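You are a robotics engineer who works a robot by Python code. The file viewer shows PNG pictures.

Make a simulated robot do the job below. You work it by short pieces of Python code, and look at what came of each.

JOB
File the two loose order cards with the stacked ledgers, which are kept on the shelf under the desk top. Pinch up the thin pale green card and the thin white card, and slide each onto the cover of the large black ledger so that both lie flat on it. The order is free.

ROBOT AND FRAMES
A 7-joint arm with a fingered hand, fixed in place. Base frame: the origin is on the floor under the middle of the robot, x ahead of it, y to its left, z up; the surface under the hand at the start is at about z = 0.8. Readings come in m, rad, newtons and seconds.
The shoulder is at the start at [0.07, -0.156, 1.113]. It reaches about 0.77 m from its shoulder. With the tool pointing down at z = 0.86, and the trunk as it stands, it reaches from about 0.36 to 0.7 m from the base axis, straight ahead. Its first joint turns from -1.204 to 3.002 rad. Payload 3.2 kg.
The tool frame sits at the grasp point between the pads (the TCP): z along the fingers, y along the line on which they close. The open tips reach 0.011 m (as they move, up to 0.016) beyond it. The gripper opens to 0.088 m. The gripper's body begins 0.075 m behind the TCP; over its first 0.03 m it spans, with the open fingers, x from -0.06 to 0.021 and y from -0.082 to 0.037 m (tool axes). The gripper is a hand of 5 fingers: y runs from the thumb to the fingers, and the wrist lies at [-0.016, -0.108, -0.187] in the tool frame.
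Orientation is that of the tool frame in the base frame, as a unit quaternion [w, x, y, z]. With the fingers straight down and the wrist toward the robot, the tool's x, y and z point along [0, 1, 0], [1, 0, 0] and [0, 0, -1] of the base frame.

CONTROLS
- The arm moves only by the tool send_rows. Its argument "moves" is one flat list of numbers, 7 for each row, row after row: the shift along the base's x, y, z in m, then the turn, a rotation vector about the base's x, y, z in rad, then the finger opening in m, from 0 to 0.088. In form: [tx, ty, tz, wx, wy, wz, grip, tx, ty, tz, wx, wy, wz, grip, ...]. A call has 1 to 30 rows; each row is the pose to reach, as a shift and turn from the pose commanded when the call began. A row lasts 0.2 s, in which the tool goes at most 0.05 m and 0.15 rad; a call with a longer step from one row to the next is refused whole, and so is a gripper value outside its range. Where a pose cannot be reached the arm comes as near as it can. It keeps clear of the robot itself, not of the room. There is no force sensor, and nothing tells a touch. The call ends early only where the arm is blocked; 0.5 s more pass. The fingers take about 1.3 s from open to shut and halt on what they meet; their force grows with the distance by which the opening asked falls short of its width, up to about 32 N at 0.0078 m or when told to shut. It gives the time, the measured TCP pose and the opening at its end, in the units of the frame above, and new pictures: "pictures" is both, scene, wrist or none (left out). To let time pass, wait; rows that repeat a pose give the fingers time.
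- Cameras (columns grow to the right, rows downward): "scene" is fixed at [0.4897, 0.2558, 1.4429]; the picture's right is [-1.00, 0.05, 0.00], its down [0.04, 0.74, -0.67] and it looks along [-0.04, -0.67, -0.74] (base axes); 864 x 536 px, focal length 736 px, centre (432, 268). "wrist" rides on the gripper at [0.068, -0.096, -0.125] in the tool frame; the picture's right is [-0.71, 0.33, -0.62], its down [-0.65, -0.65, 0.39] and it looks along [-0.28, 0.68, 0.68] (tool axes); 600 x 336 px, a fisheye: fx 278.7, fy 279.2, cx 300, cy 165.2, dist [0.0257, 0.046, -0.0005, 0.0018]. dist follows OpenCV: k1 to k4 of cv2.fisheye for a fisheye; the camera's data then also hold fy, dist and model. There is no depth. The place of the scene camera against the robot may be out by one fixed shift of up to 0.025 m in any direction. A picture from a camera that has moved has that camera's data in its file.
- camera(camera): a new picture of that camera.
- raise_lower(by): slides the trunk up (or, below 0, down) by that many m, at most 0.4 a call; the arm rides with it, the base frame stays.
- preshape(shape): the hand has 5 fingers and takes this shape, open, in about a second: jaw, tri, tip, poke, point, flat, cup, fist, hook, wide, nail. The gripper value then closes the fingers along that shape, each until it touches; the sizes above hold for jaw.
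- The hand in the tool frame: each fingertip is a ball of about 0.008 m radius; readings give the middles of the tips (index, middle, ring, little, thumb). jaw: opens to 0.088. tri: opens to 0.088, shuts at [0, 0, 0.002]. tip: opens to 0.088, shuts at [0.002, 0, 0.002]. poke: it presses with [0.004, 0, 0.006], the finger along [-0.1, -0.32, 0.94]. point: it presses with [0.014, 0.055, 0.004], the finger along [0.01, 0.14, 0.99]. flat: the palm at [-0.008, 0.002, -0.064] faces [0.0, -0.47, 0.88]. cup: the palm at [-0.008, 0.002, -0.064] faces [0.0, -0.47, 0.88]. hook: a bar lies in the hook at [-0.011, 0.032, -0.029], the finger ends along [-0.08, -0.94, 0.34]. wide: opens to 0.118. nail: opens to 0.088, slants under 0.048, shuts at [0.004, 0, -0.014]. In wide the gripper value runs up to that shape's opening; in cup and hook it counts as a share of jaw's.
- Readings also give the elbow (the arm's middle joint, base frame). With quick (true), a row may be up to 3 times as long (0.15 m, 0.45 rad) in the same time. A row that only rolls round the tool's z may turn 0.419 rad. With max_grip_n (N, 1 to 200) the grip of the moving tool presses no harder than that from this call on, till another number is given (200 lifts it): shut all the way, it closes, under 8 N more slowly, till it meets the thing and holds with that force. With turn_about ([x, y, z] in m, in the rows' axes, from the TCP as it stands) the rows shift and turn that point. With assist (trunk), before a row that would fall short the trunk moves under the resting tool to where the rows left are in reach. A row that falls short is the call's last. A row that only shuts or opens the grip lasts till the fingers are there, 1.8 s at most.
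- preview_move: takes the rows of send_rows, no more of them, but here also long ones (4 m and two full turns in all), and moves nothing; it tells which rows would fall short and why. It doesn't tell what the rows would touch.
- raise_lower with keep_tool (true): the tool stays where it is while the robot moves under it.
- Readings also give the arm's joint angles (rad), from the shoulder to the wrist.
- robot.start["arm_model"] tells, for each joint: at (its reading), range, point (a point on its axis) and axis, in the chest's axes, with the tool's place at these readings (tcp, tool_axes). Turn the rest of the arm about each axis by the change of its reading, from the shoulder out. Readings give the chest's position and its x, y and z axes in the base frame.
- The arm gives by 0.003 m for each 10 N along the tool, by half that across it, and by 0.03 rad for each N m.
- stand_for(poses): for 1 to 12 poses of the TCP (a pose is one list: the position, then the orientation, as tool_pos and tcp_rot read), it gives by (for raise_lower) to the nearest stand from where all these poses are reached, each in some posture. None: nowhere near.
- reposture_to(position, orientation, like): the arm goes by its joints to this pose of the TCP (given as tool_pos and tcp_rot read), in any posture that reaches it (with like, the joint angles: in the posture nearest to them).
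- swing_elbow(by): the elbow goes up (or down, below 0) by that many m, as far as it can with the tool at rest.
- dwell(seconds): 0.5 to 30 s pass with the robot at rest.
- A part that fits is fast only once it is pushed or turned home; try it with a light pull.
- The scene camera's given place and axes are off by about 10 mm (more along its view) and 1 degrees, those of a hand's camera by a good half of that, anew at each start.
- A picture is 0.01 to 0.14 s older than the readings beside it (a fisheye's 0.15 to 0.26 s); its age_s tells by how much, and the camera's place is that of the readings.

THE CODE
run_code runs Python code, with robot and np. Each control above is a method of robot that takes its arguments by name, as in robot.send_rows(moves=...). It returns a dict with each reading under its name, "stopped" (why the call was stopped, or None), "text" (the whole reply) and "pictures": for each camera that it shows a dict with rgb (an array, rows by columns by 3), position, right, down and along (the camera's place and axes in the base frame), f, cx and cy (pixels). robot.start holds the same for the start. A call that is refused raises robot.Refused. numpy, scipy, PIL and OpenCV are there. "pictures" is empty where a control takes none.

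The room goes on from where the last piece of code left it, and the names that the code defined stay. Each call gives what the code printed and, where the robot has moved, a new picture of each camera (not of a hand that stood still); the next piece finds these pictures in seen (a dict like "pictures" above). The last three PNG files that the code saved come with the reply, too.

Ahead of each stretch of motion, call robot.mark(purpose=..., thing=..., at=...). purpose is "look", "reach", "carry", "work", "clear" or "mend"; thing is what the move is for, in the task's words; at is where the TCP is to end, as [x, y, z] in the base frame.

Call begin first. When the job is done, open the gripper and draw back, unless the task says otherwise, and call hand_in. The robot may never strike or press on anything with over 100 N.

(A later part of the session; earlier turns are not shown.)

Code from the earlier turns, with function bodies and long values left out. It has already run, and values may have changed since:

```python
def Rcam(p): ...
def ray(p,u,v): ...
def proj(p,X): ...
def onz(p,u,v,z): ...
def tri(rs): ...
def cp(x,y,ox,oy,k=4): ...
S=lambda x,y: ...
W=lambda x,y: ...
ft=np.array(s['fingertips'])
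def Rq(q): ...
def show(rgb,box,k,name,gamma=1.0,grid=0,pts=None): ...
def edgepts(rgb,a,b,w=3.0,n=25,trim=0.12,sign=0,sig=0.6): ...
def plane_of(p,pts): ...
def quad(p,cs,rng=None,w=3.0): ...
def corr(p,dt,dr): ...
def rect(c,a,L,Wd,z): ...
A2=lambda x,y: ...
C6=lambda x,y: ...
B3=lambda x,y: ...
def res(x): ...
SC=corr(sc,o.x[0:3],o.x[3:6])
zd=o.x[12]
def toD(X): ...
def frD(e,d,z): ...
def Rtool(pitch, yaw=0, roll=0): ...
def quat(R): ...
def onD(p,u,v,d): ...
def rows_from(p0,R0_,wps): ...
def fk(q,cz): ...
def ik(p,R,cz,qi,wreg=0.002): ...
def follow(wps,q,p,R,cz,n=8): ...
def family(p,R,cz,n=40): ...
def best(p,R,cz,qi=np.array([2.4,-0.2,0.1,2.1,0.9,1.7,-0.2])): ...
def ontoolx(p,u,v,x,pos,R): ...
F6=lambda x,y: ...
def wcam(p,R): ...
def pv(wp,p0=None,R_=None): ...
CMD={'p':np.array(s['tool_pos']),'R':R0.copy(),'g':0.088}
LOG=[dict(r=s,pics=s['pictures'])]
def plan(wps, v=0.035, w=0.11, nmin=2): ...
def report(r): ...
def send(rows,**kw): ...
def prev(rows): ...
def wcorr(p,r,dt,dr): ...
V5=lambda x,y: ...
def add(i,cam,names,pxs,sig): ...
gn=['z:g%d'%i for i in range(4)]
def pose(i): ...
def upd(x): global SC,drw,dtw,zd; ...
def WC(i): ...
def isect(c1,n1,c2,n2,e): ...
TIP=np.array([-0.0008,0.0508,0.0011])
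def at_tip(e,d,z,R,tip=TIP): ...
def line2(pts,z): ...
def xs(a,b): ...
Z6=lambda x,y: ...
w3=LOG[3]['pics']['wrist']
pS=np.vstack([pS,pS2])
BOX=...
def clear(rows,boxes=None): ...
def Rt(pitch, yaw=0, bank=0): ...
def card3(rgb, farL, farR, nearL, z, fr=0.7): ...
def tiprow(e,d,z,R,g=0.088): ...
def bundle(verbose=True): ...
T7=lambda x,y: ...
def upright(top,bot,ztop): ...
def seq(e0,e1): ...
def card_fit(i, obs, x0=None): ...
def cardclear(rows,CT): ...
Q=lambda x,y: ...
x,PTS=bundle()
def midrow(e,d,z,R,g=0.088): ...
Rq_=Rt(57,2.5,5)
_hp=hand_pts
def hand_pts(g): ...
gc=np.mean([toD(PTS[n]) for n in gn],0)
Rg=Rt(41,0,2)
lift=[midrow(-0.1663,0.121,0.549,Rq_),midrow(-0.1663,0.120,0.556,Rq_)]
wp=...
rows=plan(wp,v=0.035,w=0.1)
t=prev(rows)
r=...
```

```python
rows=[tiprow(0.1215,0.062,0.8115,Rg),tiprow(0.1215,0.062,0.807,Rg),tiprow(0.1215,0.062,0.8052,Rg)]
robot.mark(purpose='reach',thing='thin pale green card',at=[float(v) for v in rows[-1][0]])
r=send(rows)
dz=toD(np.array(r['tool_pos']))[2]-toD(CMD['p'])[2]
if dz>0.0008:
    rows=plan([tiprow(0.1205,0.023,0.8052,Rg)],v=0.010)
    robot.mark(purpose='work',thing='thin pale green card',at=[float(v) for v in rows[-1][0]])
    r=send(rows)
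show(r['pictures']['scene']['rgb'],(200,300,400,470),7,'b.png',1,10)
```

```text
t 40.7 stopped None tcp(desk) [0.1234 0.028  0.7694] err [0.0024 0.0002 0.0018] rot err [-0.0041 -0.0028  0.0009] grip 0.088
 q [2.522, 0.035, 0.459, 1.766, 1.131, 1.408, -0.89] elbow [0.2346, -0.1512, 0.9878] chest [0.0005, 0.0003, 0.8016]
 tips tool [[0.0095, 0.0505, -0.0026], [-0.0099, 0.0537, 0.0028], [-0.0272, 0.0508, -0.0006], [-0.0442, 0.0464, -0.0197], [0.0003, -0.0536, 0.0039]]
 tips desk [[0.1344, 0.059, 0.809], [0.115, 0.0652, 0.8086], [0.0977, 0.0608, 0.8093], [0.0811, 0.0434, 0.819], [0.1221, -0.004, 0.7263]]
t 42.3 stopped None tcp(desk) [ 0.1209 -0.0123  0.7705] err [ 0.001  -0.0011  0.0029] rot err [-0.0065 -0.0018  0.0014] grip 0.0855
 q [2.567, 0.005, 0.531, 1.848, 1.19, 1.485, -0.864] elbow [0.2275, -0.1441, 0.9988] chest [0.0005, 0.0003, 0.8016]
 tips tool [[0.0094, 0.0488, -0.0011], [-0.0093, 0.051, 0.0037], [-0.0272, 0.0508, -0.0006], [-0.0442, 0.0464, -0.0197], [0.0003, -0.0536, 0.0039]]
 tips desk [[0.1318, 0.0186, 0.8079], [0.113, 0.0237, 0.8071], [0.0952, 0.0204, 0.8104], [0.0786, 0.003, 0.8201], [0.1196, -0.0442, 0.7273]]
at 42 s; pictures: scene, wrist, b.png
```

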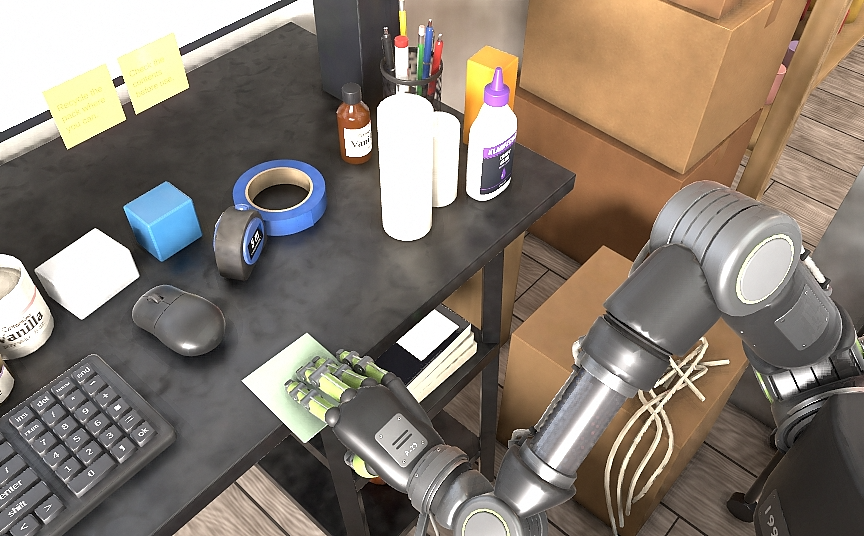

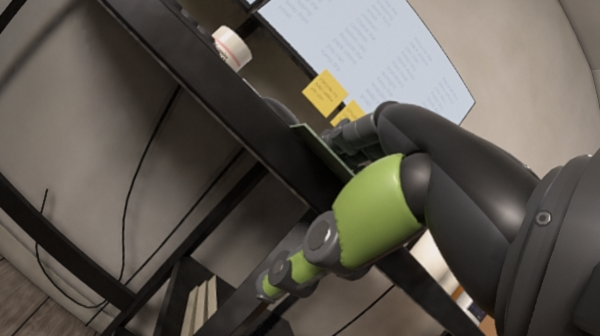

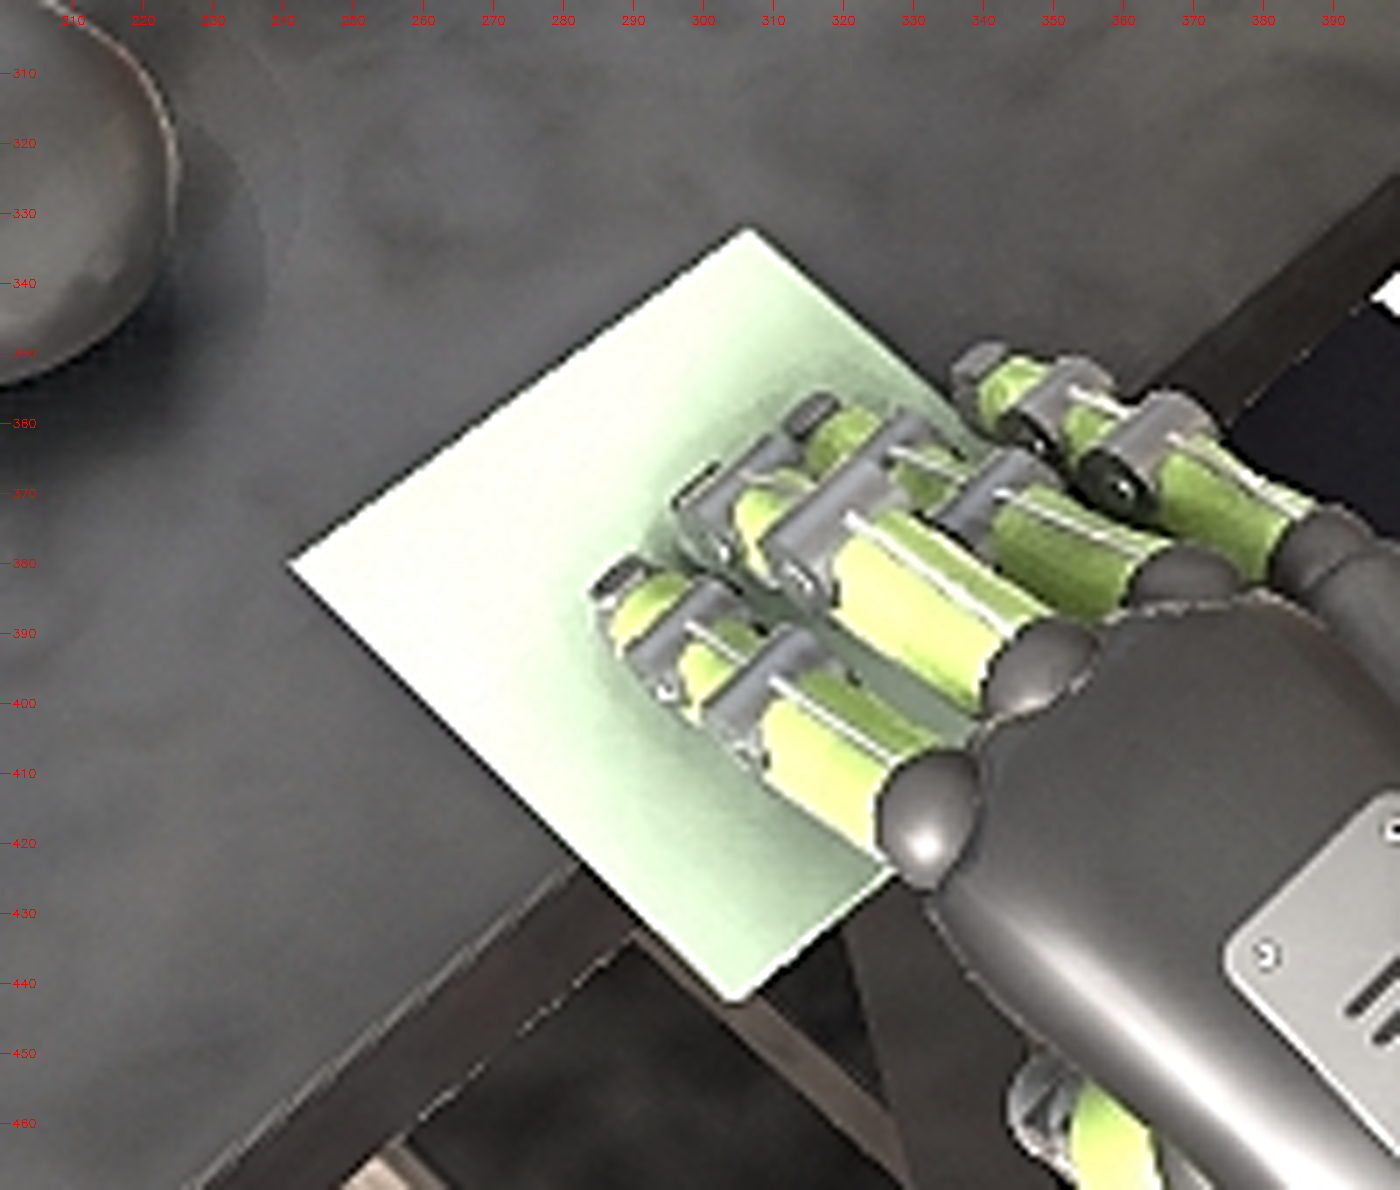

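```python
G7=lambda x,y:cp(x,y,200,300,7)
cc=card3(seen['scene']['rgb'],G7(287,565),G7(748,226),G7(733,1006),zd); print(cc, toD(onz(SC,*G7(733,1006),zd)))
print('desk edge',isect(SC,plane_of(SC,pS),WC(3),plane_of(WC(3),edgepts(w3['rgb'],Z6(0,368),Z6(500,872),w=3)),0.12))
e0=cc[0][0]; yw=cc[1]
pp=frD(e0,-0.019,0.7998); Rp=Rtool(0,yw)
lift=[tiprow(0.1205,0.0235,0.809,Rg),tiprow(0.1205,0.0235,0.8145,Rg)]
sv=dict(CMD); CMD['p'],CMD['R']=lift[-1][0],lift[-1][1]
rows=lift+plan([(frD(e0+0.001,-0.021,0.794),Rtool(20,yw),0.075),(frD(e0,-0.023,0.798),Rtool(7,yw),0.048),(pp,Rp,0.026)],v=0.018,w=0.09)
CMD.update(sv)
BOX['green']=([e0-0.043,cc[0][1]-0.0505,0.7993],[e0+0.043,cc[0][1]+0.0505,0.8008])
print(len(rows),prev(rows),clear(rows[2:]))
for p,R,g in rows: print(toD(p+R@np.array([-0.01,0.008+g/2,0.003])),toD(p+R@np.array([0,-0.008-g/2,0.002])),round(g,3))
```

```text
(array([0.1168, 0.0174]), np.float64(-1.9276726810660547), array([[ 0.1578,  0.069 ],
       [ 0.0724,  0.0662],
       [ 0.0758, -0.0343],
       [ 0.1612, -0.0314]])) [ 0.1613 -0.032   0.8008]
desk edge [0.12   0.001  0.7732]
12 every row is in reach {'desk': (0.0085, 9, [0.0, -0.022, 0.002]), 'legL': (0.0329, 9, [0.0, -0.022, 0.002]), 'legR': (0.3237, 9, [-0.045, 0.021, -0.018]), 'shelf': (0.2796, 9, [-0.016, -0.108, -0.187]), 'stack': (0.2755, 0, [0.0, -0.052, 0.002]), 'stack2': (0.2612, 0, [0.0, -0.052, 0.002]), 'top': (0.25, 0, [0.0, -0.052, 0.002]), 'green': (0.0097, 0, [-0.01, 0.052, 0.003])}
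[0.1113 0.0257 0.809 ] [ 0.1186 -0.0433  0.7308] 0.088
[0.1113 0.0257 0.8145] [ 0.1186 -0.0433  0.7363] 0.088
[0.1104 0.0215 0.8195] [ 0.1187 -0.043   0.7381] 0.088
[0.1095 0.0159 0.8249] [ 0.1188 -0.0421  0.7406] 0.086
[0.1086 0.0095 0.8298] [ 0.1188 -0.0404  0.7437] 0.084
[0.1078 0.0029 0.8336] [ 0.1186 -0.0378  0.7472] 0.08
[ 0.1072 -0.0033  0.8358] [ 0.1182 -0.0345  0.7508] 0.075
[ 0.1068 -0.0094  0.8349] [ 0.1176 -0.0305  0.7557] 0.066
[ 0.1066 -0.0144  0.8316] [ 0.117  -0.0267  0.7623] 0.054
[ 0.1066 -0.0173  0.8279] [ 0.1168 -0.0236  0.7685] 0.044
[ 0.1066 -0.0174  0.8242] [ 0.1167 -0.02    0.7741] 0.034
[ 0.1067 -0.0163  0.8208] [ 0.1167 -0.017   0.7788] 0.026
at 42 s; pictures: scene, wrist
```

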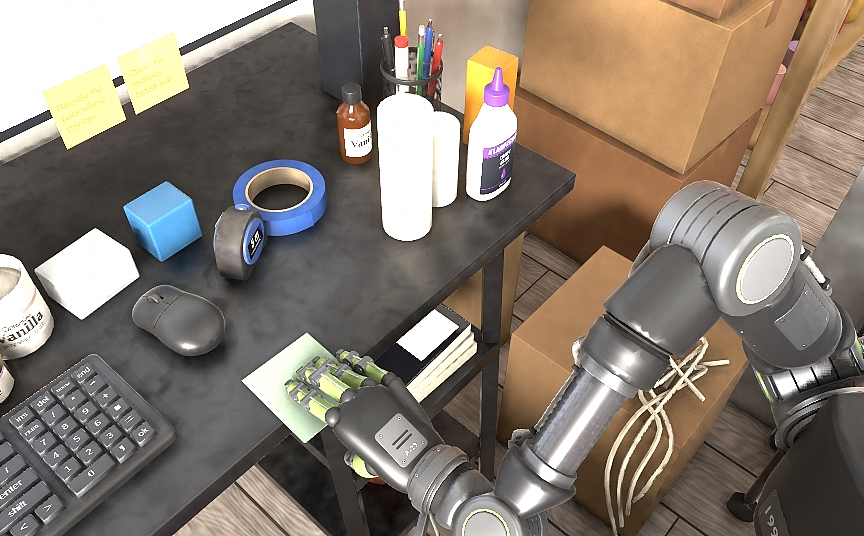

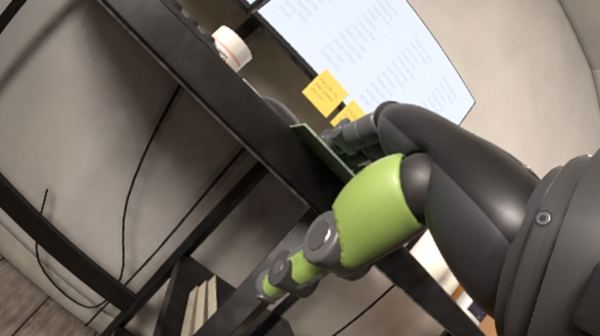

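```python
pp=frD(e0,-0.0178,0.7998)
lift=[tiprow(0.1205,0.023,0.809,Rg),tiprow(0.1205,0.023,0.8145,Rg)]
sv=dict(CMD); CMD['p'],CMD['R']=lift[-1][0],lift[-1][1]
rows=lift+plan([(frD(e0+0.001,-0.021,0.794),Rtool(20,yw),0.075),(frD(e0,-0.022,0.798),Rtool(7,yw),0.048),(pp,Rp,0.026)],v=0.018,w=0.09)
CMD.update(sv)
robot.mark(purpose='reach',thing='thin pale green card',at=[float(v) for v in pp])
r=send(rows)
show(r['pictures']['wrist']['rgb'],(200,120,420,300),6,'a.png',0.6,10)
show(r['pictures']['scene']['rgb'],(200,300,400,470),7,'b.png',1,10)
```

```text
t 45.1 stopped None tcp(desk) [ 0.1182 -0.0186  0.8011] err [ 0.0014 -0.0008  0.0013] rot err [ 0.001  -0.0058 -0.0004] grip 0.0299
 q [2.313, -0.312, 0.271, 1.733, 0.949, 1.958, -0.546] elbow [0.2612, -0.0691, 0.9407] chest [0.0006, -0.0006, 0.7998]
 tips tool [[0.0091, 0.0229, 0.003], [-0.0093, 0.0208, 0.0032], [-0.0263, 0.0207, 0.001], [-0.044, 0.0221, -0.0118], [0.0001, -0.0218, 0.0031]]
 tips desk [[0.1273, -0.0153, 0.8239], [0.1089, -0.0157, 0.822], [0.092, -0.0185, 0.822], [0.0748, -0.0319, 0.8235], [0.1181, -0.0155, 0.7793]]
at 45 s; pictures: scene, wrist, a.png, b.png
```

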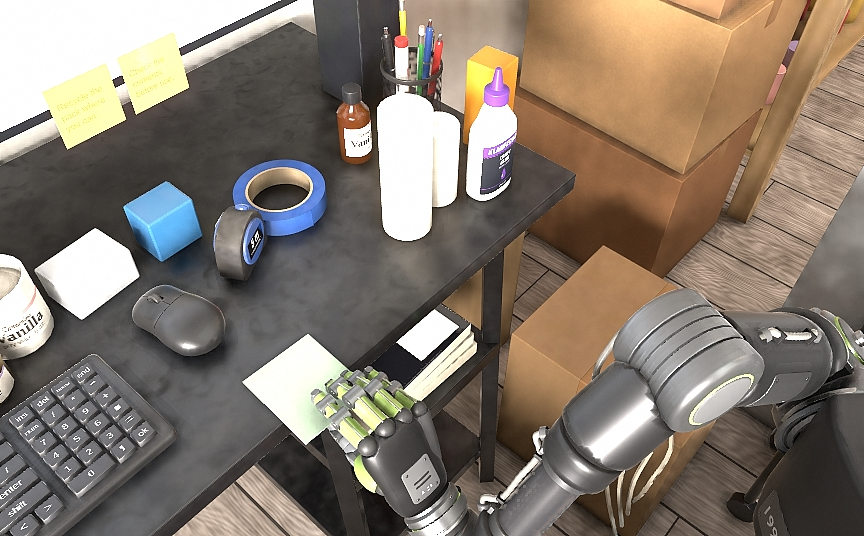

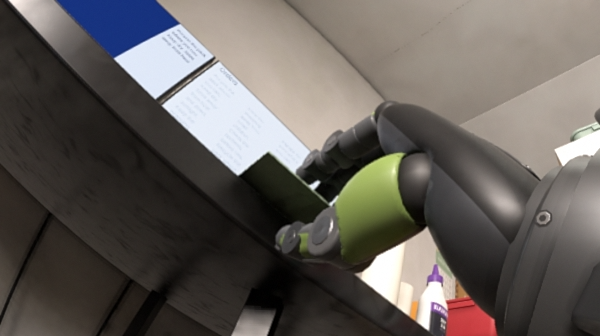

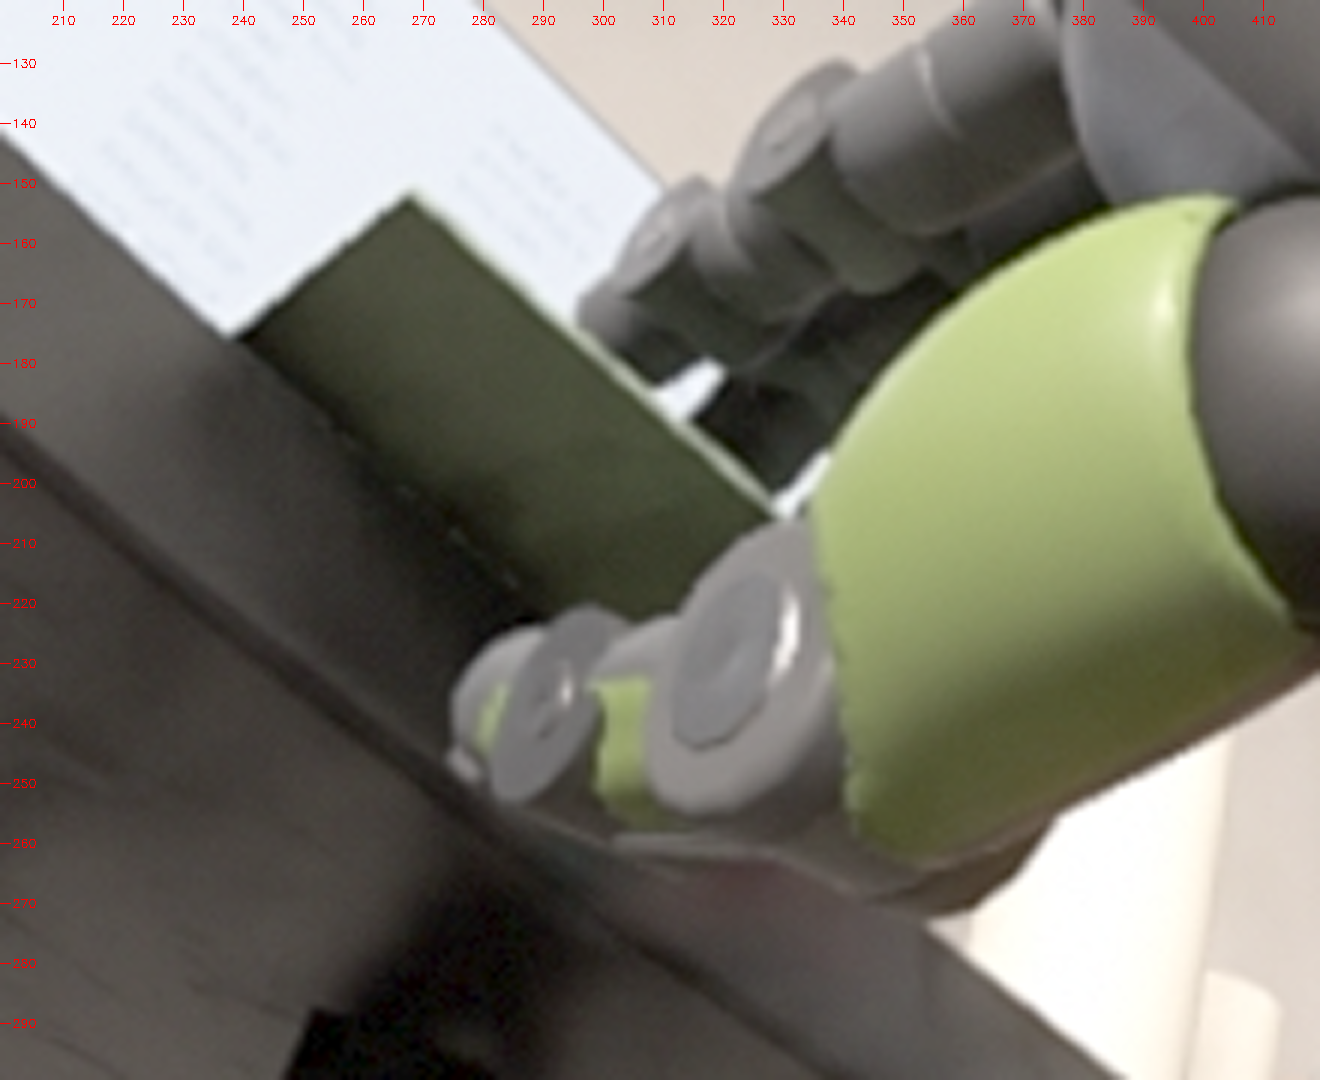

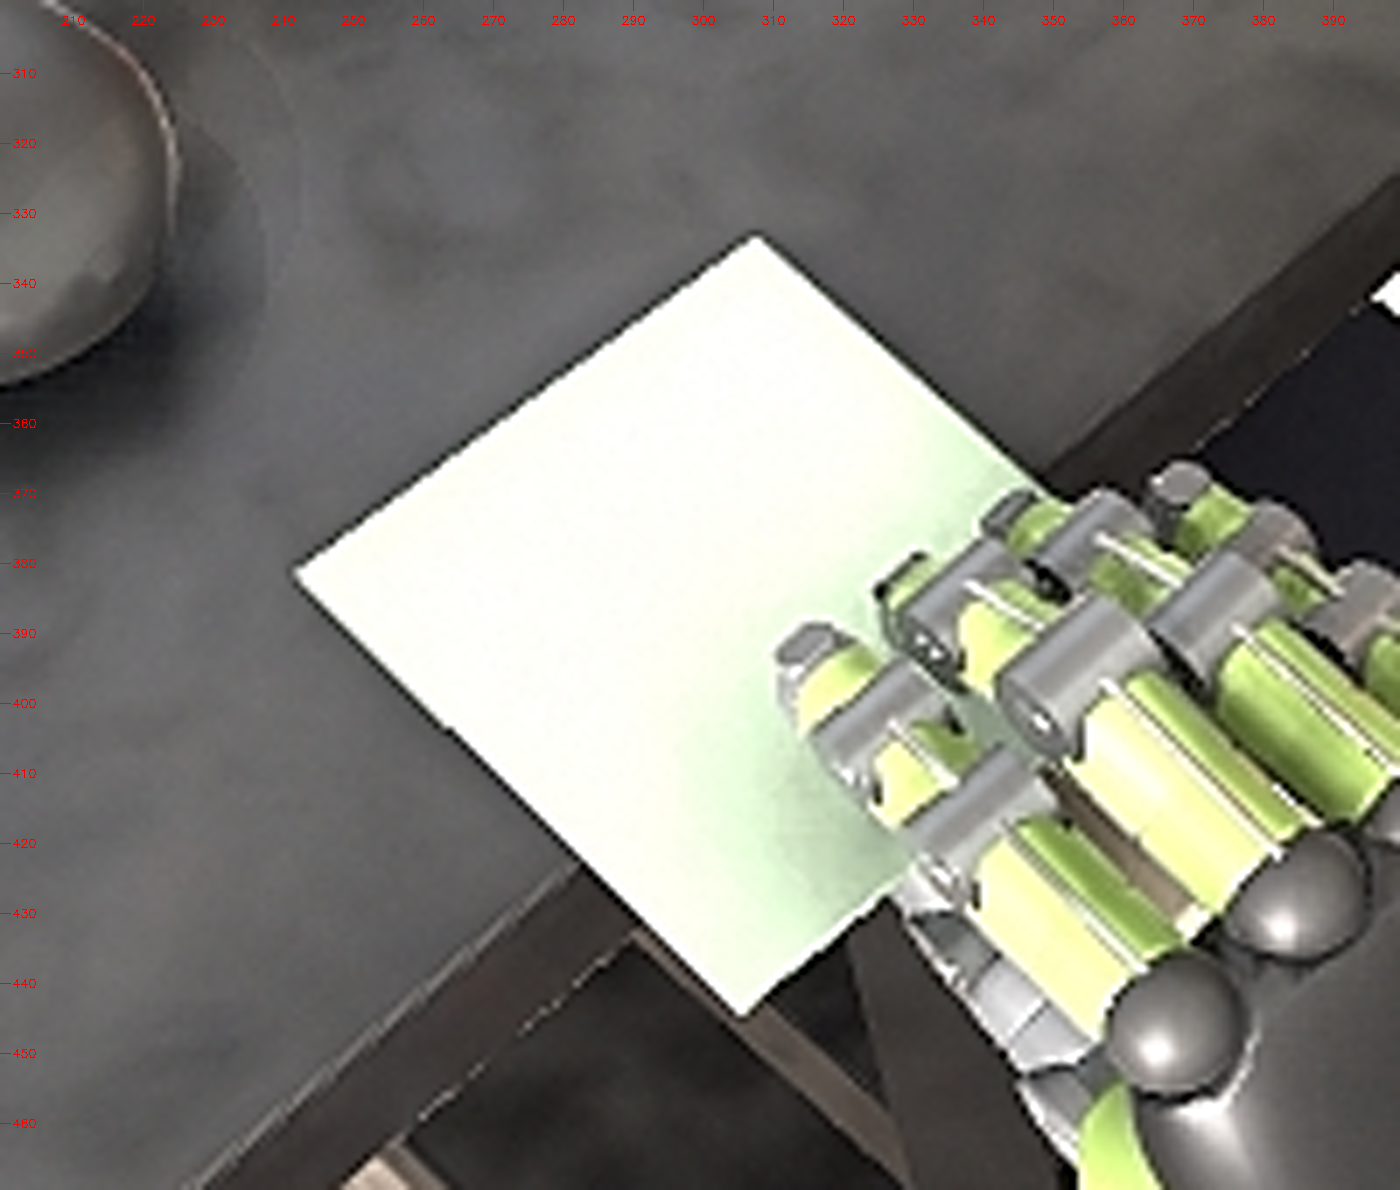

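```python
robot.mark(purpose='reach',thing='thin pale green card',at=[float(v) for v in pp])
r=send([(pp,Rp,0.0)],max_grip_n=10)
show(r['pictures']['wrist']['rgb'],(200,120,420,300),6,'a.png',0.6,10)
show(r['pictures']['scene']['rgb'],(200,300,400,470),7,'b.png',1,10)
```

```text
t 46.7 stopped None tcp(desk) [ 0.1185 -0.0191  0.7996] err [ 0.0017 -0.0013 -0.0002] rot err [ 0.0011 -0.0026 -0.0009] grip 0.0
 q [2.313, -0.311, 0.271, 1.737, 0.949, 1.958, -0.545] elbow [0.2612, -0.0691, 0.9407] chest [0.0006, -0.0006, 0.7998]
 tips tool [[0.0091, 0.0074, 0.0011], [-0.0105, 0.0067, 0.0027], [-0.0264, 0.0048, 0.0009], [-0.0438, 0.0234, -0.012], [-0.0002, -0.0092, 0.0032]]
 tips desk [[0.1276, -0.0177, 0.807], [0.1079, -0.0168, 0.8063], [0.0921, -0.0192, 0.8045], [0.0752, -0.0326, 0.8231], [0.1182, -0.016, 0.7904]]
at 47 s; pictures: scene, wrist, a.png, b.png
```

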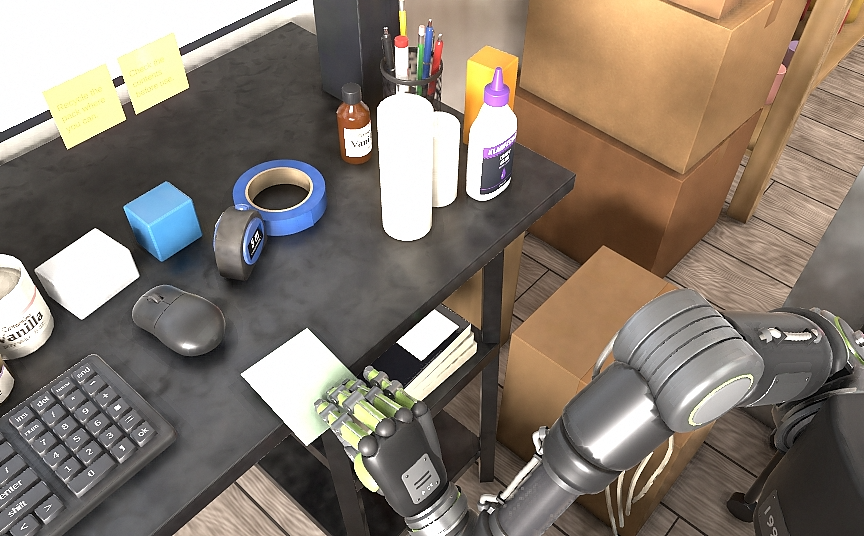

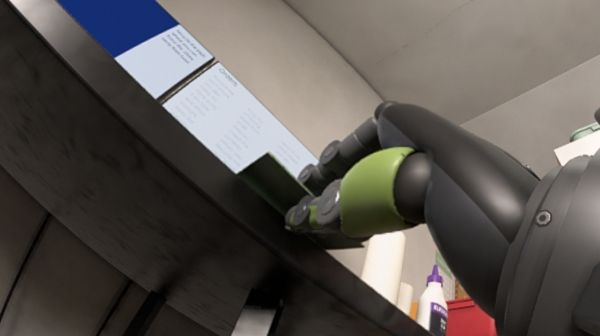

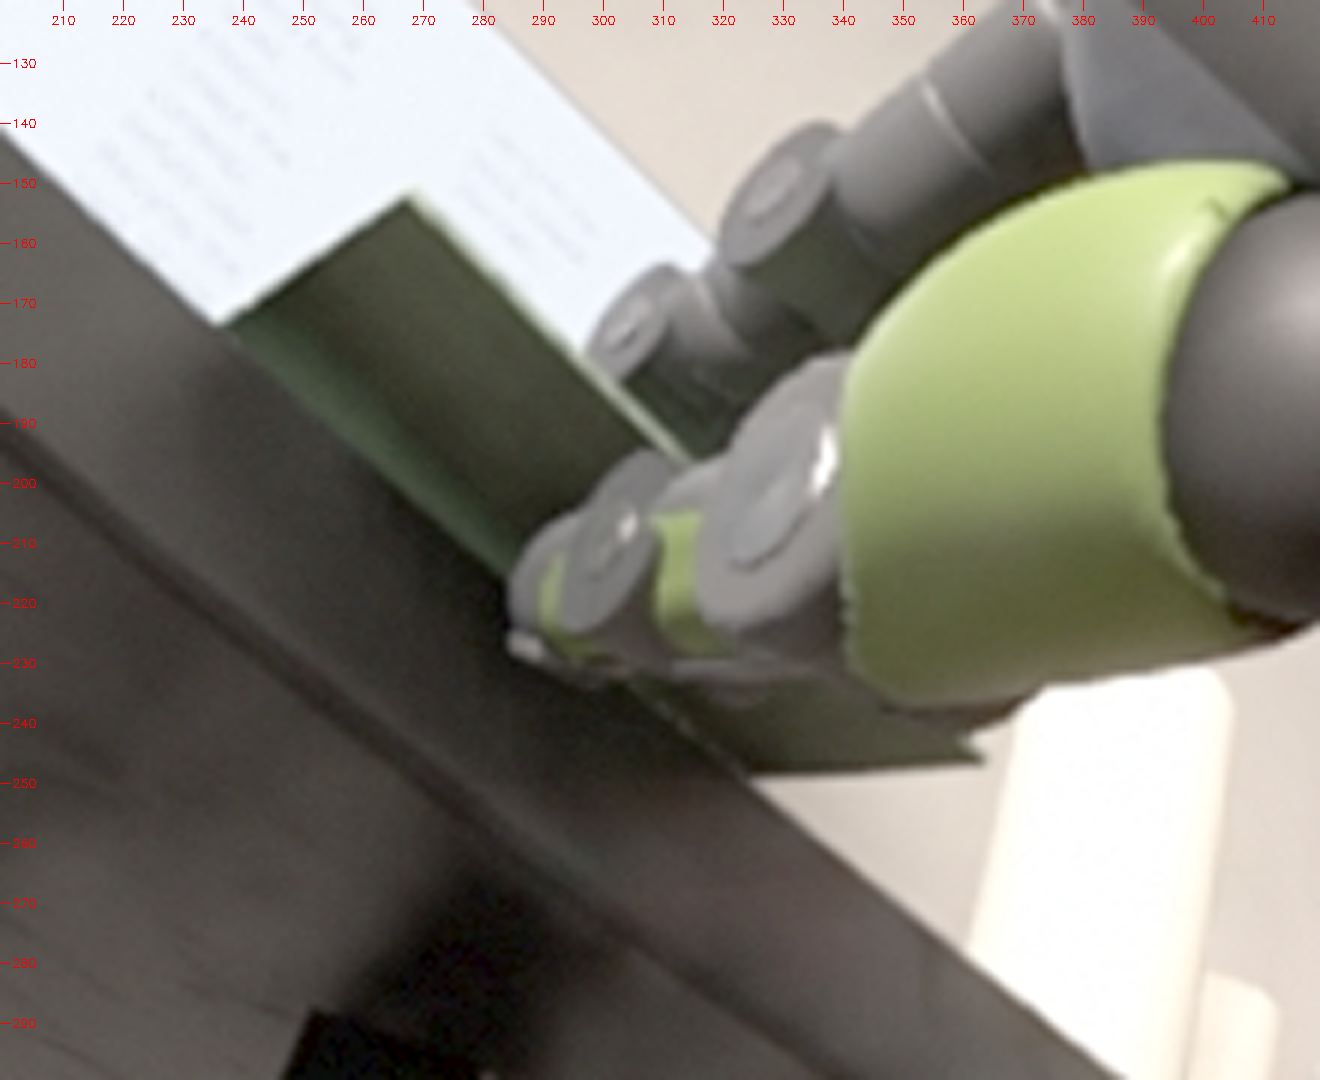

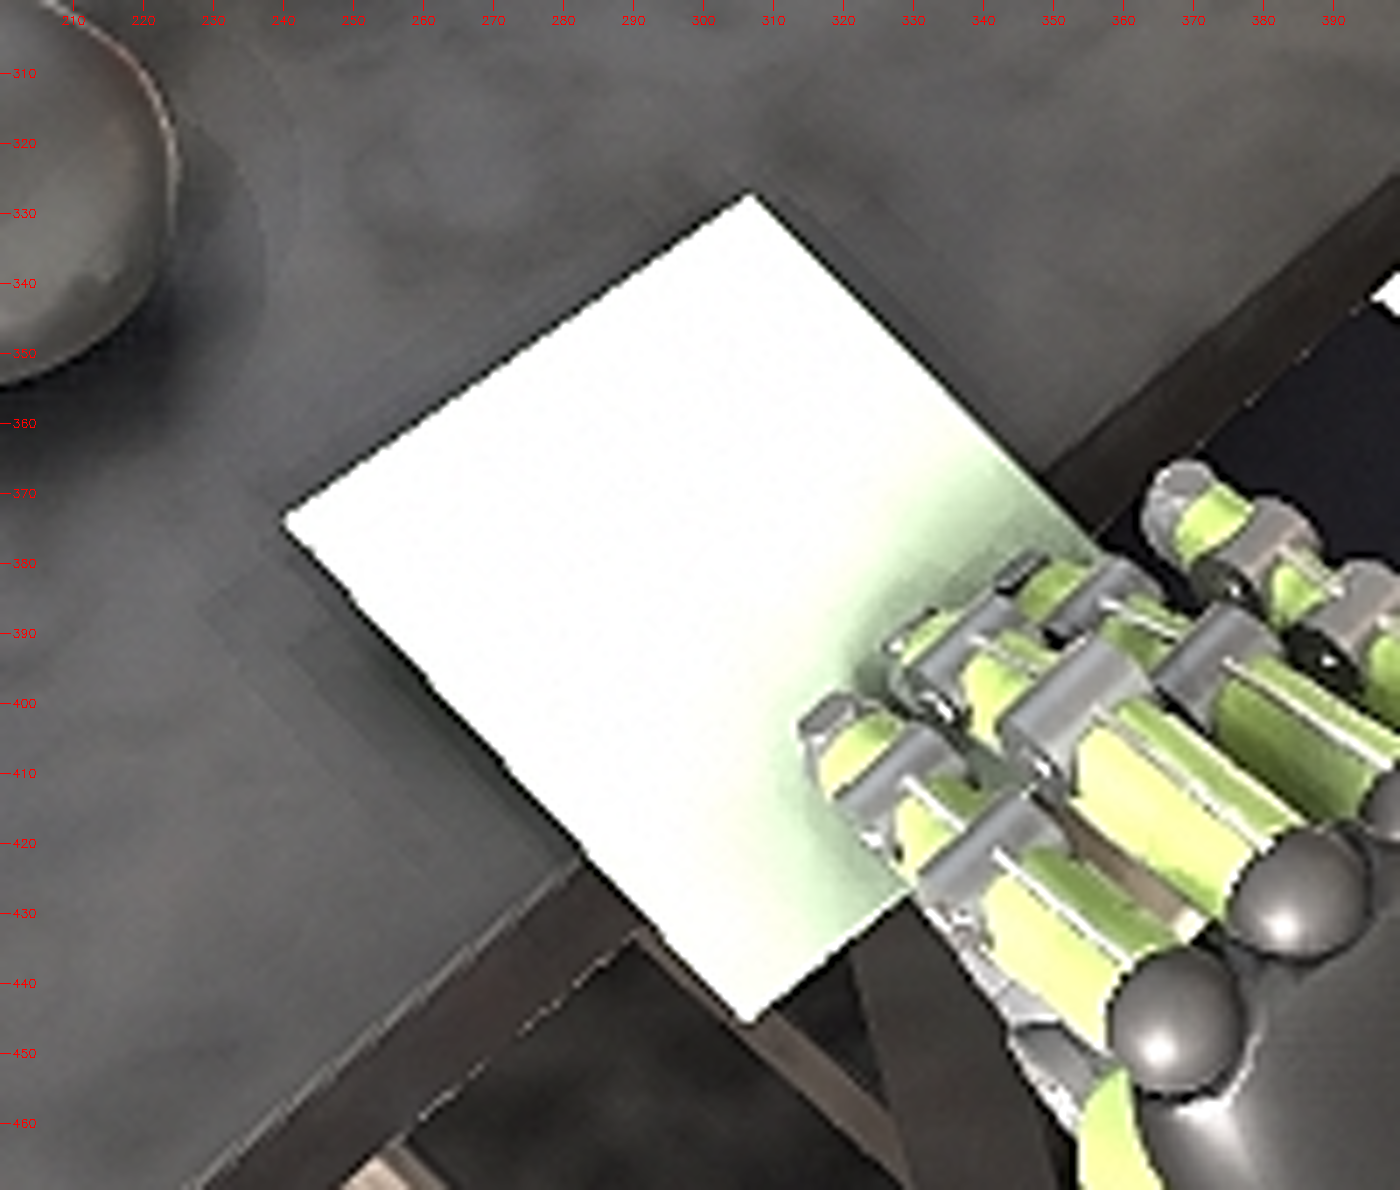

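```python
k=len(LOG)-1
CT=card_fit(k,[('s',0,G7(280,520)),('s',1,G7(751,191)),('s',3,G7(748,1026)),('w',3,cp(412,187,200,120,6)),('w',2,cp(988,758,200,120,6))]); print(CT)
BOX.pop('green',None)
BOX['white']=([-0.204,0.075,0.5357],[-0.114,0.18,0.5372])
wp=[(frD(0.117,-0.027,0.815),Rtool(4,-2),0),(frD(0.114,-0.068,0.832),Rtool(13,-3),0),(frD(0.108,-0.112,0.822),Rtool(23,-6),0),(frD(0.085,-0.120,0.765),Rtool(30,-10),0),
    (frD(0.025,-0.112,0.69),Rtool(30,-14),0),(frD(-0.04,-0.075,0.625),Rtool(26,-10),0),(frD(-0.063,-0.035,0.593),Rtool(21,-3),0),(frD(-0.0635,0.001,0.573),Rtool(17,1.5),0)]
rows=plan(wp,v=0.032,w=0.09)
t=prev(rows); print(len(rows),t); cl=cardclear(rows[1:],CT); print(cl); print(clear(rows))
if t=='every row is in reach' and min(v[0] for v in cl.values())>0.015:
    robot.mark(purpose='carry',thing='thin pale green card',at=[float(v) for v in frD(-0.063,0.0445,0.539)])
    r=send(rows)
    show(r['pictures']['scene']['rgb'],(320,290,560,490),6,'b.png',1,10)
    show(r['pictures']['wrist']['rgb'],(0,0,450,336),3,'a.png',0.6,20)
```

```text
fit [-0.0001  0.0052  0.0351] [-11.0193   0.6262   2.5755] [-0.5 -0.  -1.2 -0.1 -1.3 -0.2 -0.1 -0.2  1.9  0.8  0.3]
[[ 0.0431  0.0167  0.0841]
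 [-0.0426  0.013   0.0854]
 [-0.0432 -0.0064 -0.0138]
 [ 0.0425 -0.0026 -0.0151]]
18 every row is in reach
{'desk': (0.02, 3), 'legL': (0.0197, 10), 'legR': (0.145, 14), 'shelf': (0.0994, 16), 'stack': (0.0744, 16), 'stack2': (0.0494, 16), 'top': (0.0247, 16), 'white': (0.0254, 16)}
{'desk': (0.0144, 0, [0.0, -0.009, 0.002]), 'legL': (0.0429, 0, [0.0, -0.009, 0.002]), 'legR': (0.1377, 17, [-0.045, 0.008, -0.018]), 'shelf': (0.0984, 17, [0.0, -0.009, 0.002]), 'stack': (0.0862, 17, [0.0, -0.009, 0.002]), 'stack2': (0.0713, 17, [0.0, -0.009, 0.002]), 'top': (0.0606, 17, [0.0, -0.009, 0.002]), 'white': (0.0781, 17, [-0.028, 0.008, -0.001])}
t 50.8 stopped None tcp(desk) [-0.0626  0.0005  0.5742] err [ 0.0009 -0.0005  0.0012] rot err [ 0.0014 -0.003   0.0005] grip 0.0
 q [1.789, -0.286, -0.079, 1.986, 1.094, 1.899, 0.257] elbow [0.3094, -0.0835, 0.8276] chest [0.0005, -0.0008, 0.7998]
 tips tool [[0.01, 0.0078, 0.0012], [-0.0099, 0.0044, 0.0026], [-0.0267, 0.0025, -0.0007], [-0.0442, 0.0253, -0.0111], [0.0018, -0.005, 0.0016]]
 tips desk [[-0.0525, 0.0036, 0.5813], [-0.0724, 0.0045, 0.5777], [-0.0892, 0.0013, 0.5769], [-0.1068, -0.0015, 0.6018], [-0.0608, 0.0005, 0.5689]]
at 51 s; pictures: scene, wrist, b.png, a.png
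```

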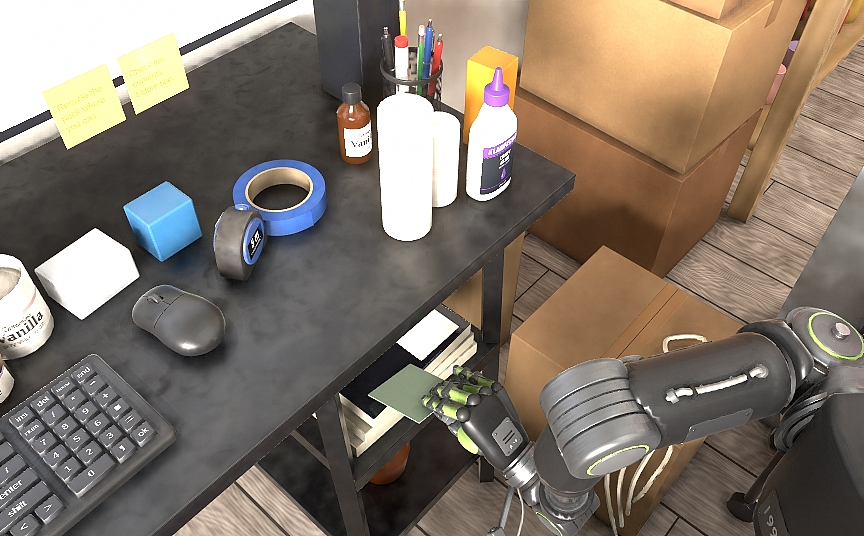

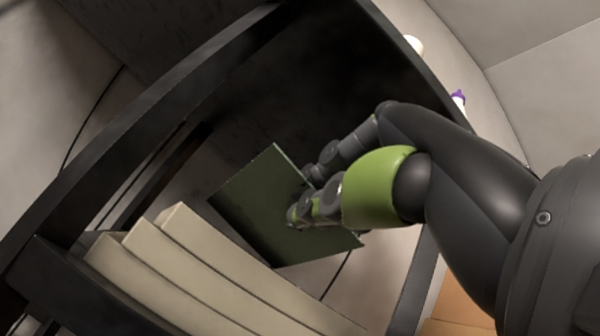

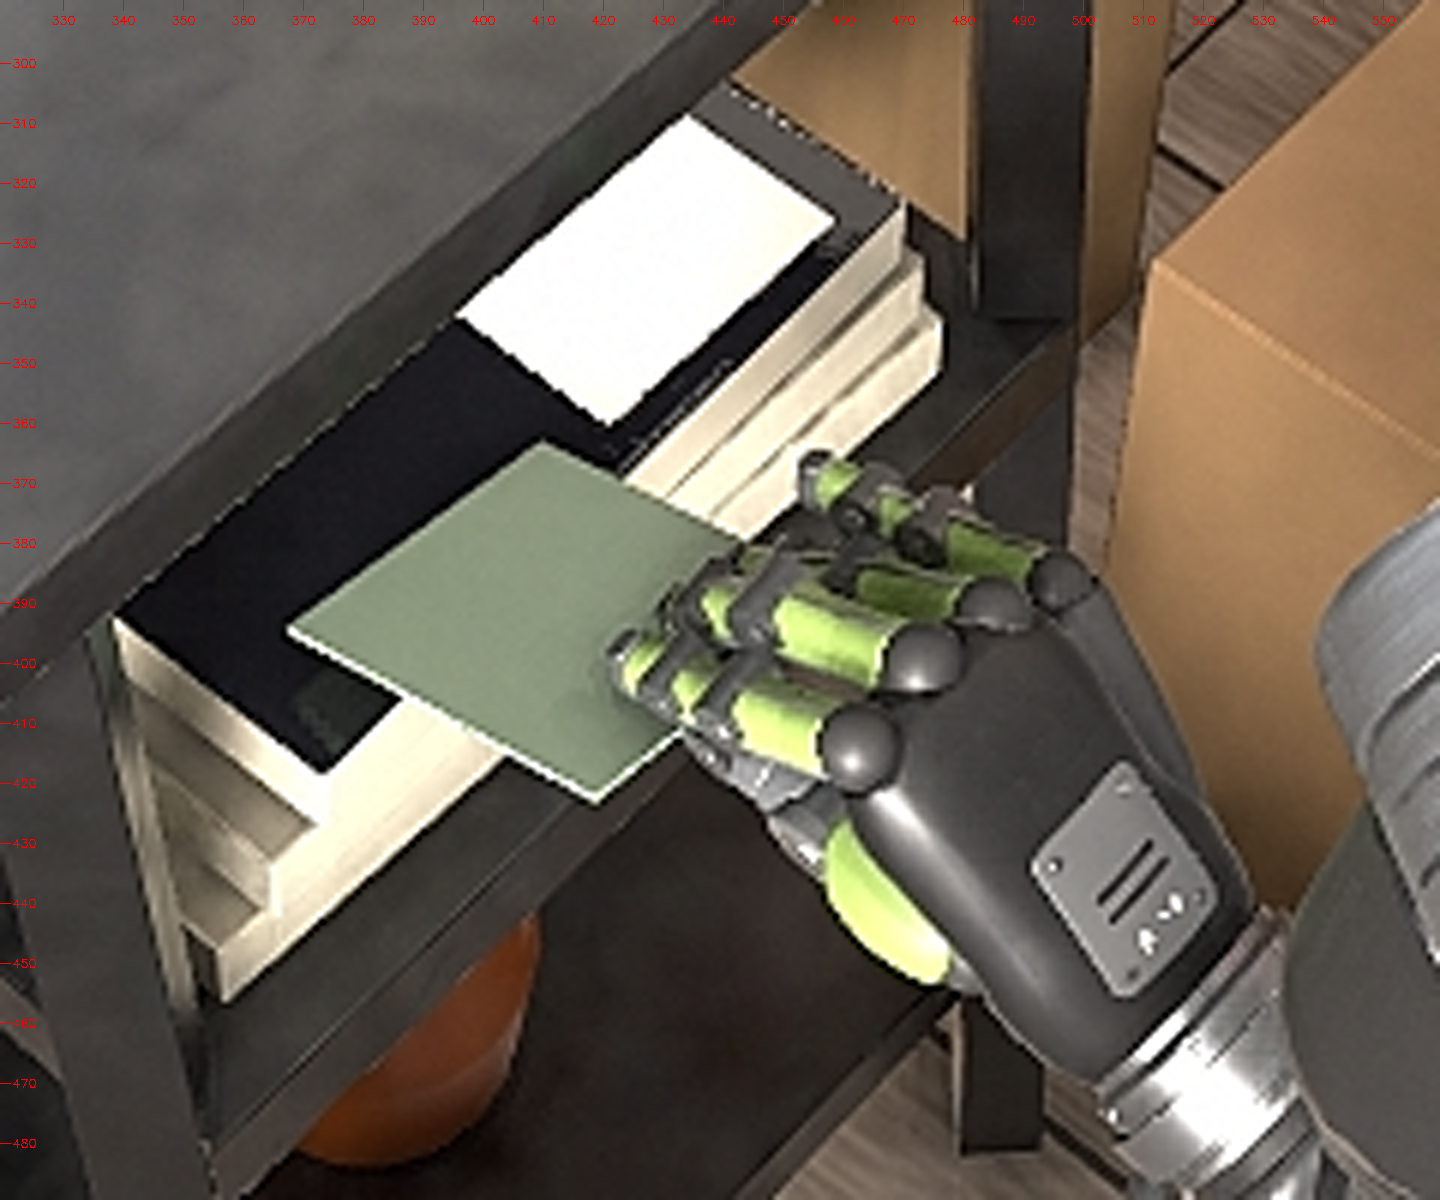

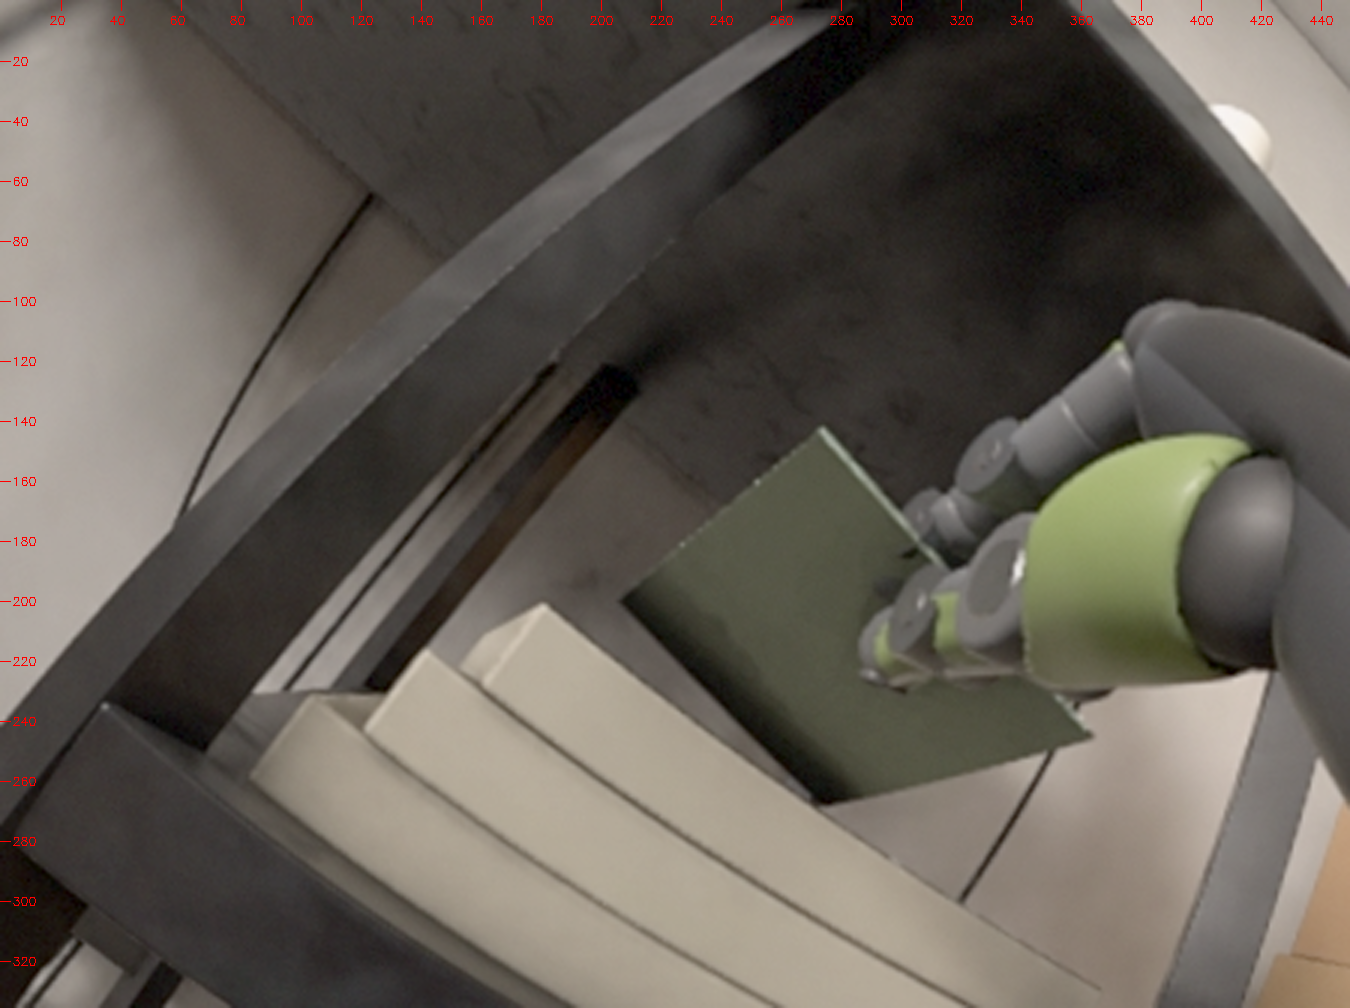

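```python
k=len(LOG)-1; Q=lambda x,y:cp(x,y,320,290,6)
CT=card_fit(k,[('s',0,Q(286,629)),('s',1,Q(543,441)),('s',3,Q(597,802)),('w',0,B3(620,600)),('w',3,B3(823,426)),('w',2,B3(1094,735))]); print(CT)
p,R=pose(k); print(toD(p+CT@R.T))
print('ledger FL',toD(tri([ray(SC,*Q(323,775)),ray(WC(k),*B3(545,602))])[0]))
print('white',[toD(onz(SC,*Q(*u),0.5372))[:2] for u in [(456,315),(609,427),(836,220),(688,113)]])
```

```text
fit [ 0.0002 -0.0011  0.0371] [ 1.0072 -0.6045  8.8256] [-0.4 -0.  -0.1  0.3 -1.2  0.1 -0.4 -0.4 -0.2  0.3  1.2  0.5 -0.5]
[[ 0.0421  0.0046  0.0881]
 [-0.0427 -0.0086  0.0871]
 [-0.0418 -0.0067 -0.0139]
 [ 0.043   0.0064 -0.0129]]
[[-0.0183  0.0849  0.5526]
 [-0.1032  0.0823  0.5406]
 [-0.1047 -0.0137  0.572 ]
 [-0.0198 -0.0111  0.584 ]]
ledger FL [-0.0031  0.0581  0.5358]
white [array([-0.1181,  0.1263]), array([-0.1193,  0.0751]), array([-0.2057,  0.0759]), array([-0.2059,  0.1272])]
at 51 s; pictures: none, as the robot has not moved
```

```python
pl=frD(-0.0637,0.0445,0.539); Rpl=Rt(4.5,2.8,7.5)
rows=plan([(frD(-0.0638,0.024,0.559),Rt(10,2.4,5),0),(frD(-0.0637,0.041,0.5455),Rt(5.5,2.8,7.5),0),(pl,Rpl,0)],v=0.013,w=0.06)
t=prev(rows); print(len(rows),t,clear(rows))
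for p,R,g in rows: print(toD(p),toD(p+R@CT[0]),toD(p+R@CT[1]),toD(p+R@CT[2]),toD(p+R@CT[3]))
if t=='every row is in reach':
    robot.mark(purpose='carry',thing='thin pale green card',at=[float(v) for v in pl])
    r=send(rows)
    show(r['pictures']['scene']['rgb'],(320,290,560,490),6,'b.png',1,10)
    show(r['pictures']['wrist']['rgb'],(100,80,420,336),4,'a.png',0.6,20)
```

```text
6 every row is in reach {'desk': (0.1521, 0, [-0.045, 0.03, -0.051]), 'legL': (0.0732, 5, [0.068, -0.096, -0.125]), 'legR': (0.1374, 0, [-0.045, 0.008, -0.018]), 'shelf': (0.0487, 5, [0.0, -0.023, -0.028]), 'stack': (0.0346, 5, [0.0, -0.012, -0.005]), 'stack2': (0.0151, 5, [0.0, -0.009, 0.002]), 'top': (0.0092, 5, [0.0, -0.009, 0.002]), 'white': (0.0311, 5, [-0.028, 0.008, -0.001])}
[-0.0636  0.0063  0.5702] [-0.0193  0.0912  0.5505] [-0.1045  0.0894  0.5401] [-0.1059 -0.0076  0.5684] [-0.0207 -0.0057  0.5788]
[-0.0637  0.0138  0.5658] [-0.0194  0.0991  0.5483] [-0.1048  0.0983  0.5402] [-0.1061  0.0003  0.5646] [-0.0207  0.0011  0.5727]
[-0.0638  0.0226  0.5599] [-0.0192  0.1083  0.5451] [-0.1048  0.1085  0.5394] [-0.1063  0.0095  0.5593] [-0.0207  0.0093  0.565 ]
[-0.0638  0.0325  0.5532] [-0.0187  0.1184  0.5413] [-0.1045  0.1196  0.538 ] [-0.1064  0.0198  0.5532] [-0.0207  0.0186  0.5565]
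[-0.0637  0.0406  0.546 ] [-0.0182  0.1266  0.5365] [-0.104   0.1285  0.5347] [-0.1065  0.0282  0.5461] [-0.0207  0.0263  0.548 ]
[-0.0637  0.0445  0.539 ] [-0.018   0.1305  0.5312] [-0.1038  0.1327  0.5293] [-0.1065  0.0322  0.5389] [-0.0207  0.03    0.5407]
t 52.5 stopped None tcp(desk) [-0.0629  0.0461  0.5392] err [0.0008 0.0016 0.0002] rot err [-0.0044  0.0028 -0.0017] grip 0.0
 q [1.438, -0.225, -0.305, 1.566, 1.037, 1.983, 0.14] elbow [0.3069, -0.1115, 0.743] chest [0.0005, -0.0009, 0.7998]
 tips tool [[0.0089, 0.0071, 0.0013], [-0.0099, 0.0044, 0.0026], [-0.0267, 0.0025, -0.0007], [-0.0441, 0.0259, -0.0126], [0.0, -0.0074, 0.0016]]
 tips desk [[-0.0531, 0.0474, 0.545], [-0.072, 0.0494, 0.5446], [-0.089, 0.0468, 0.5451], [-0.1036, 0.0373, 0.5714], [-0.0638, 0.0472, 0.5318]]
at 53 s; pictures: scene, wrist, b.png, a.png
```

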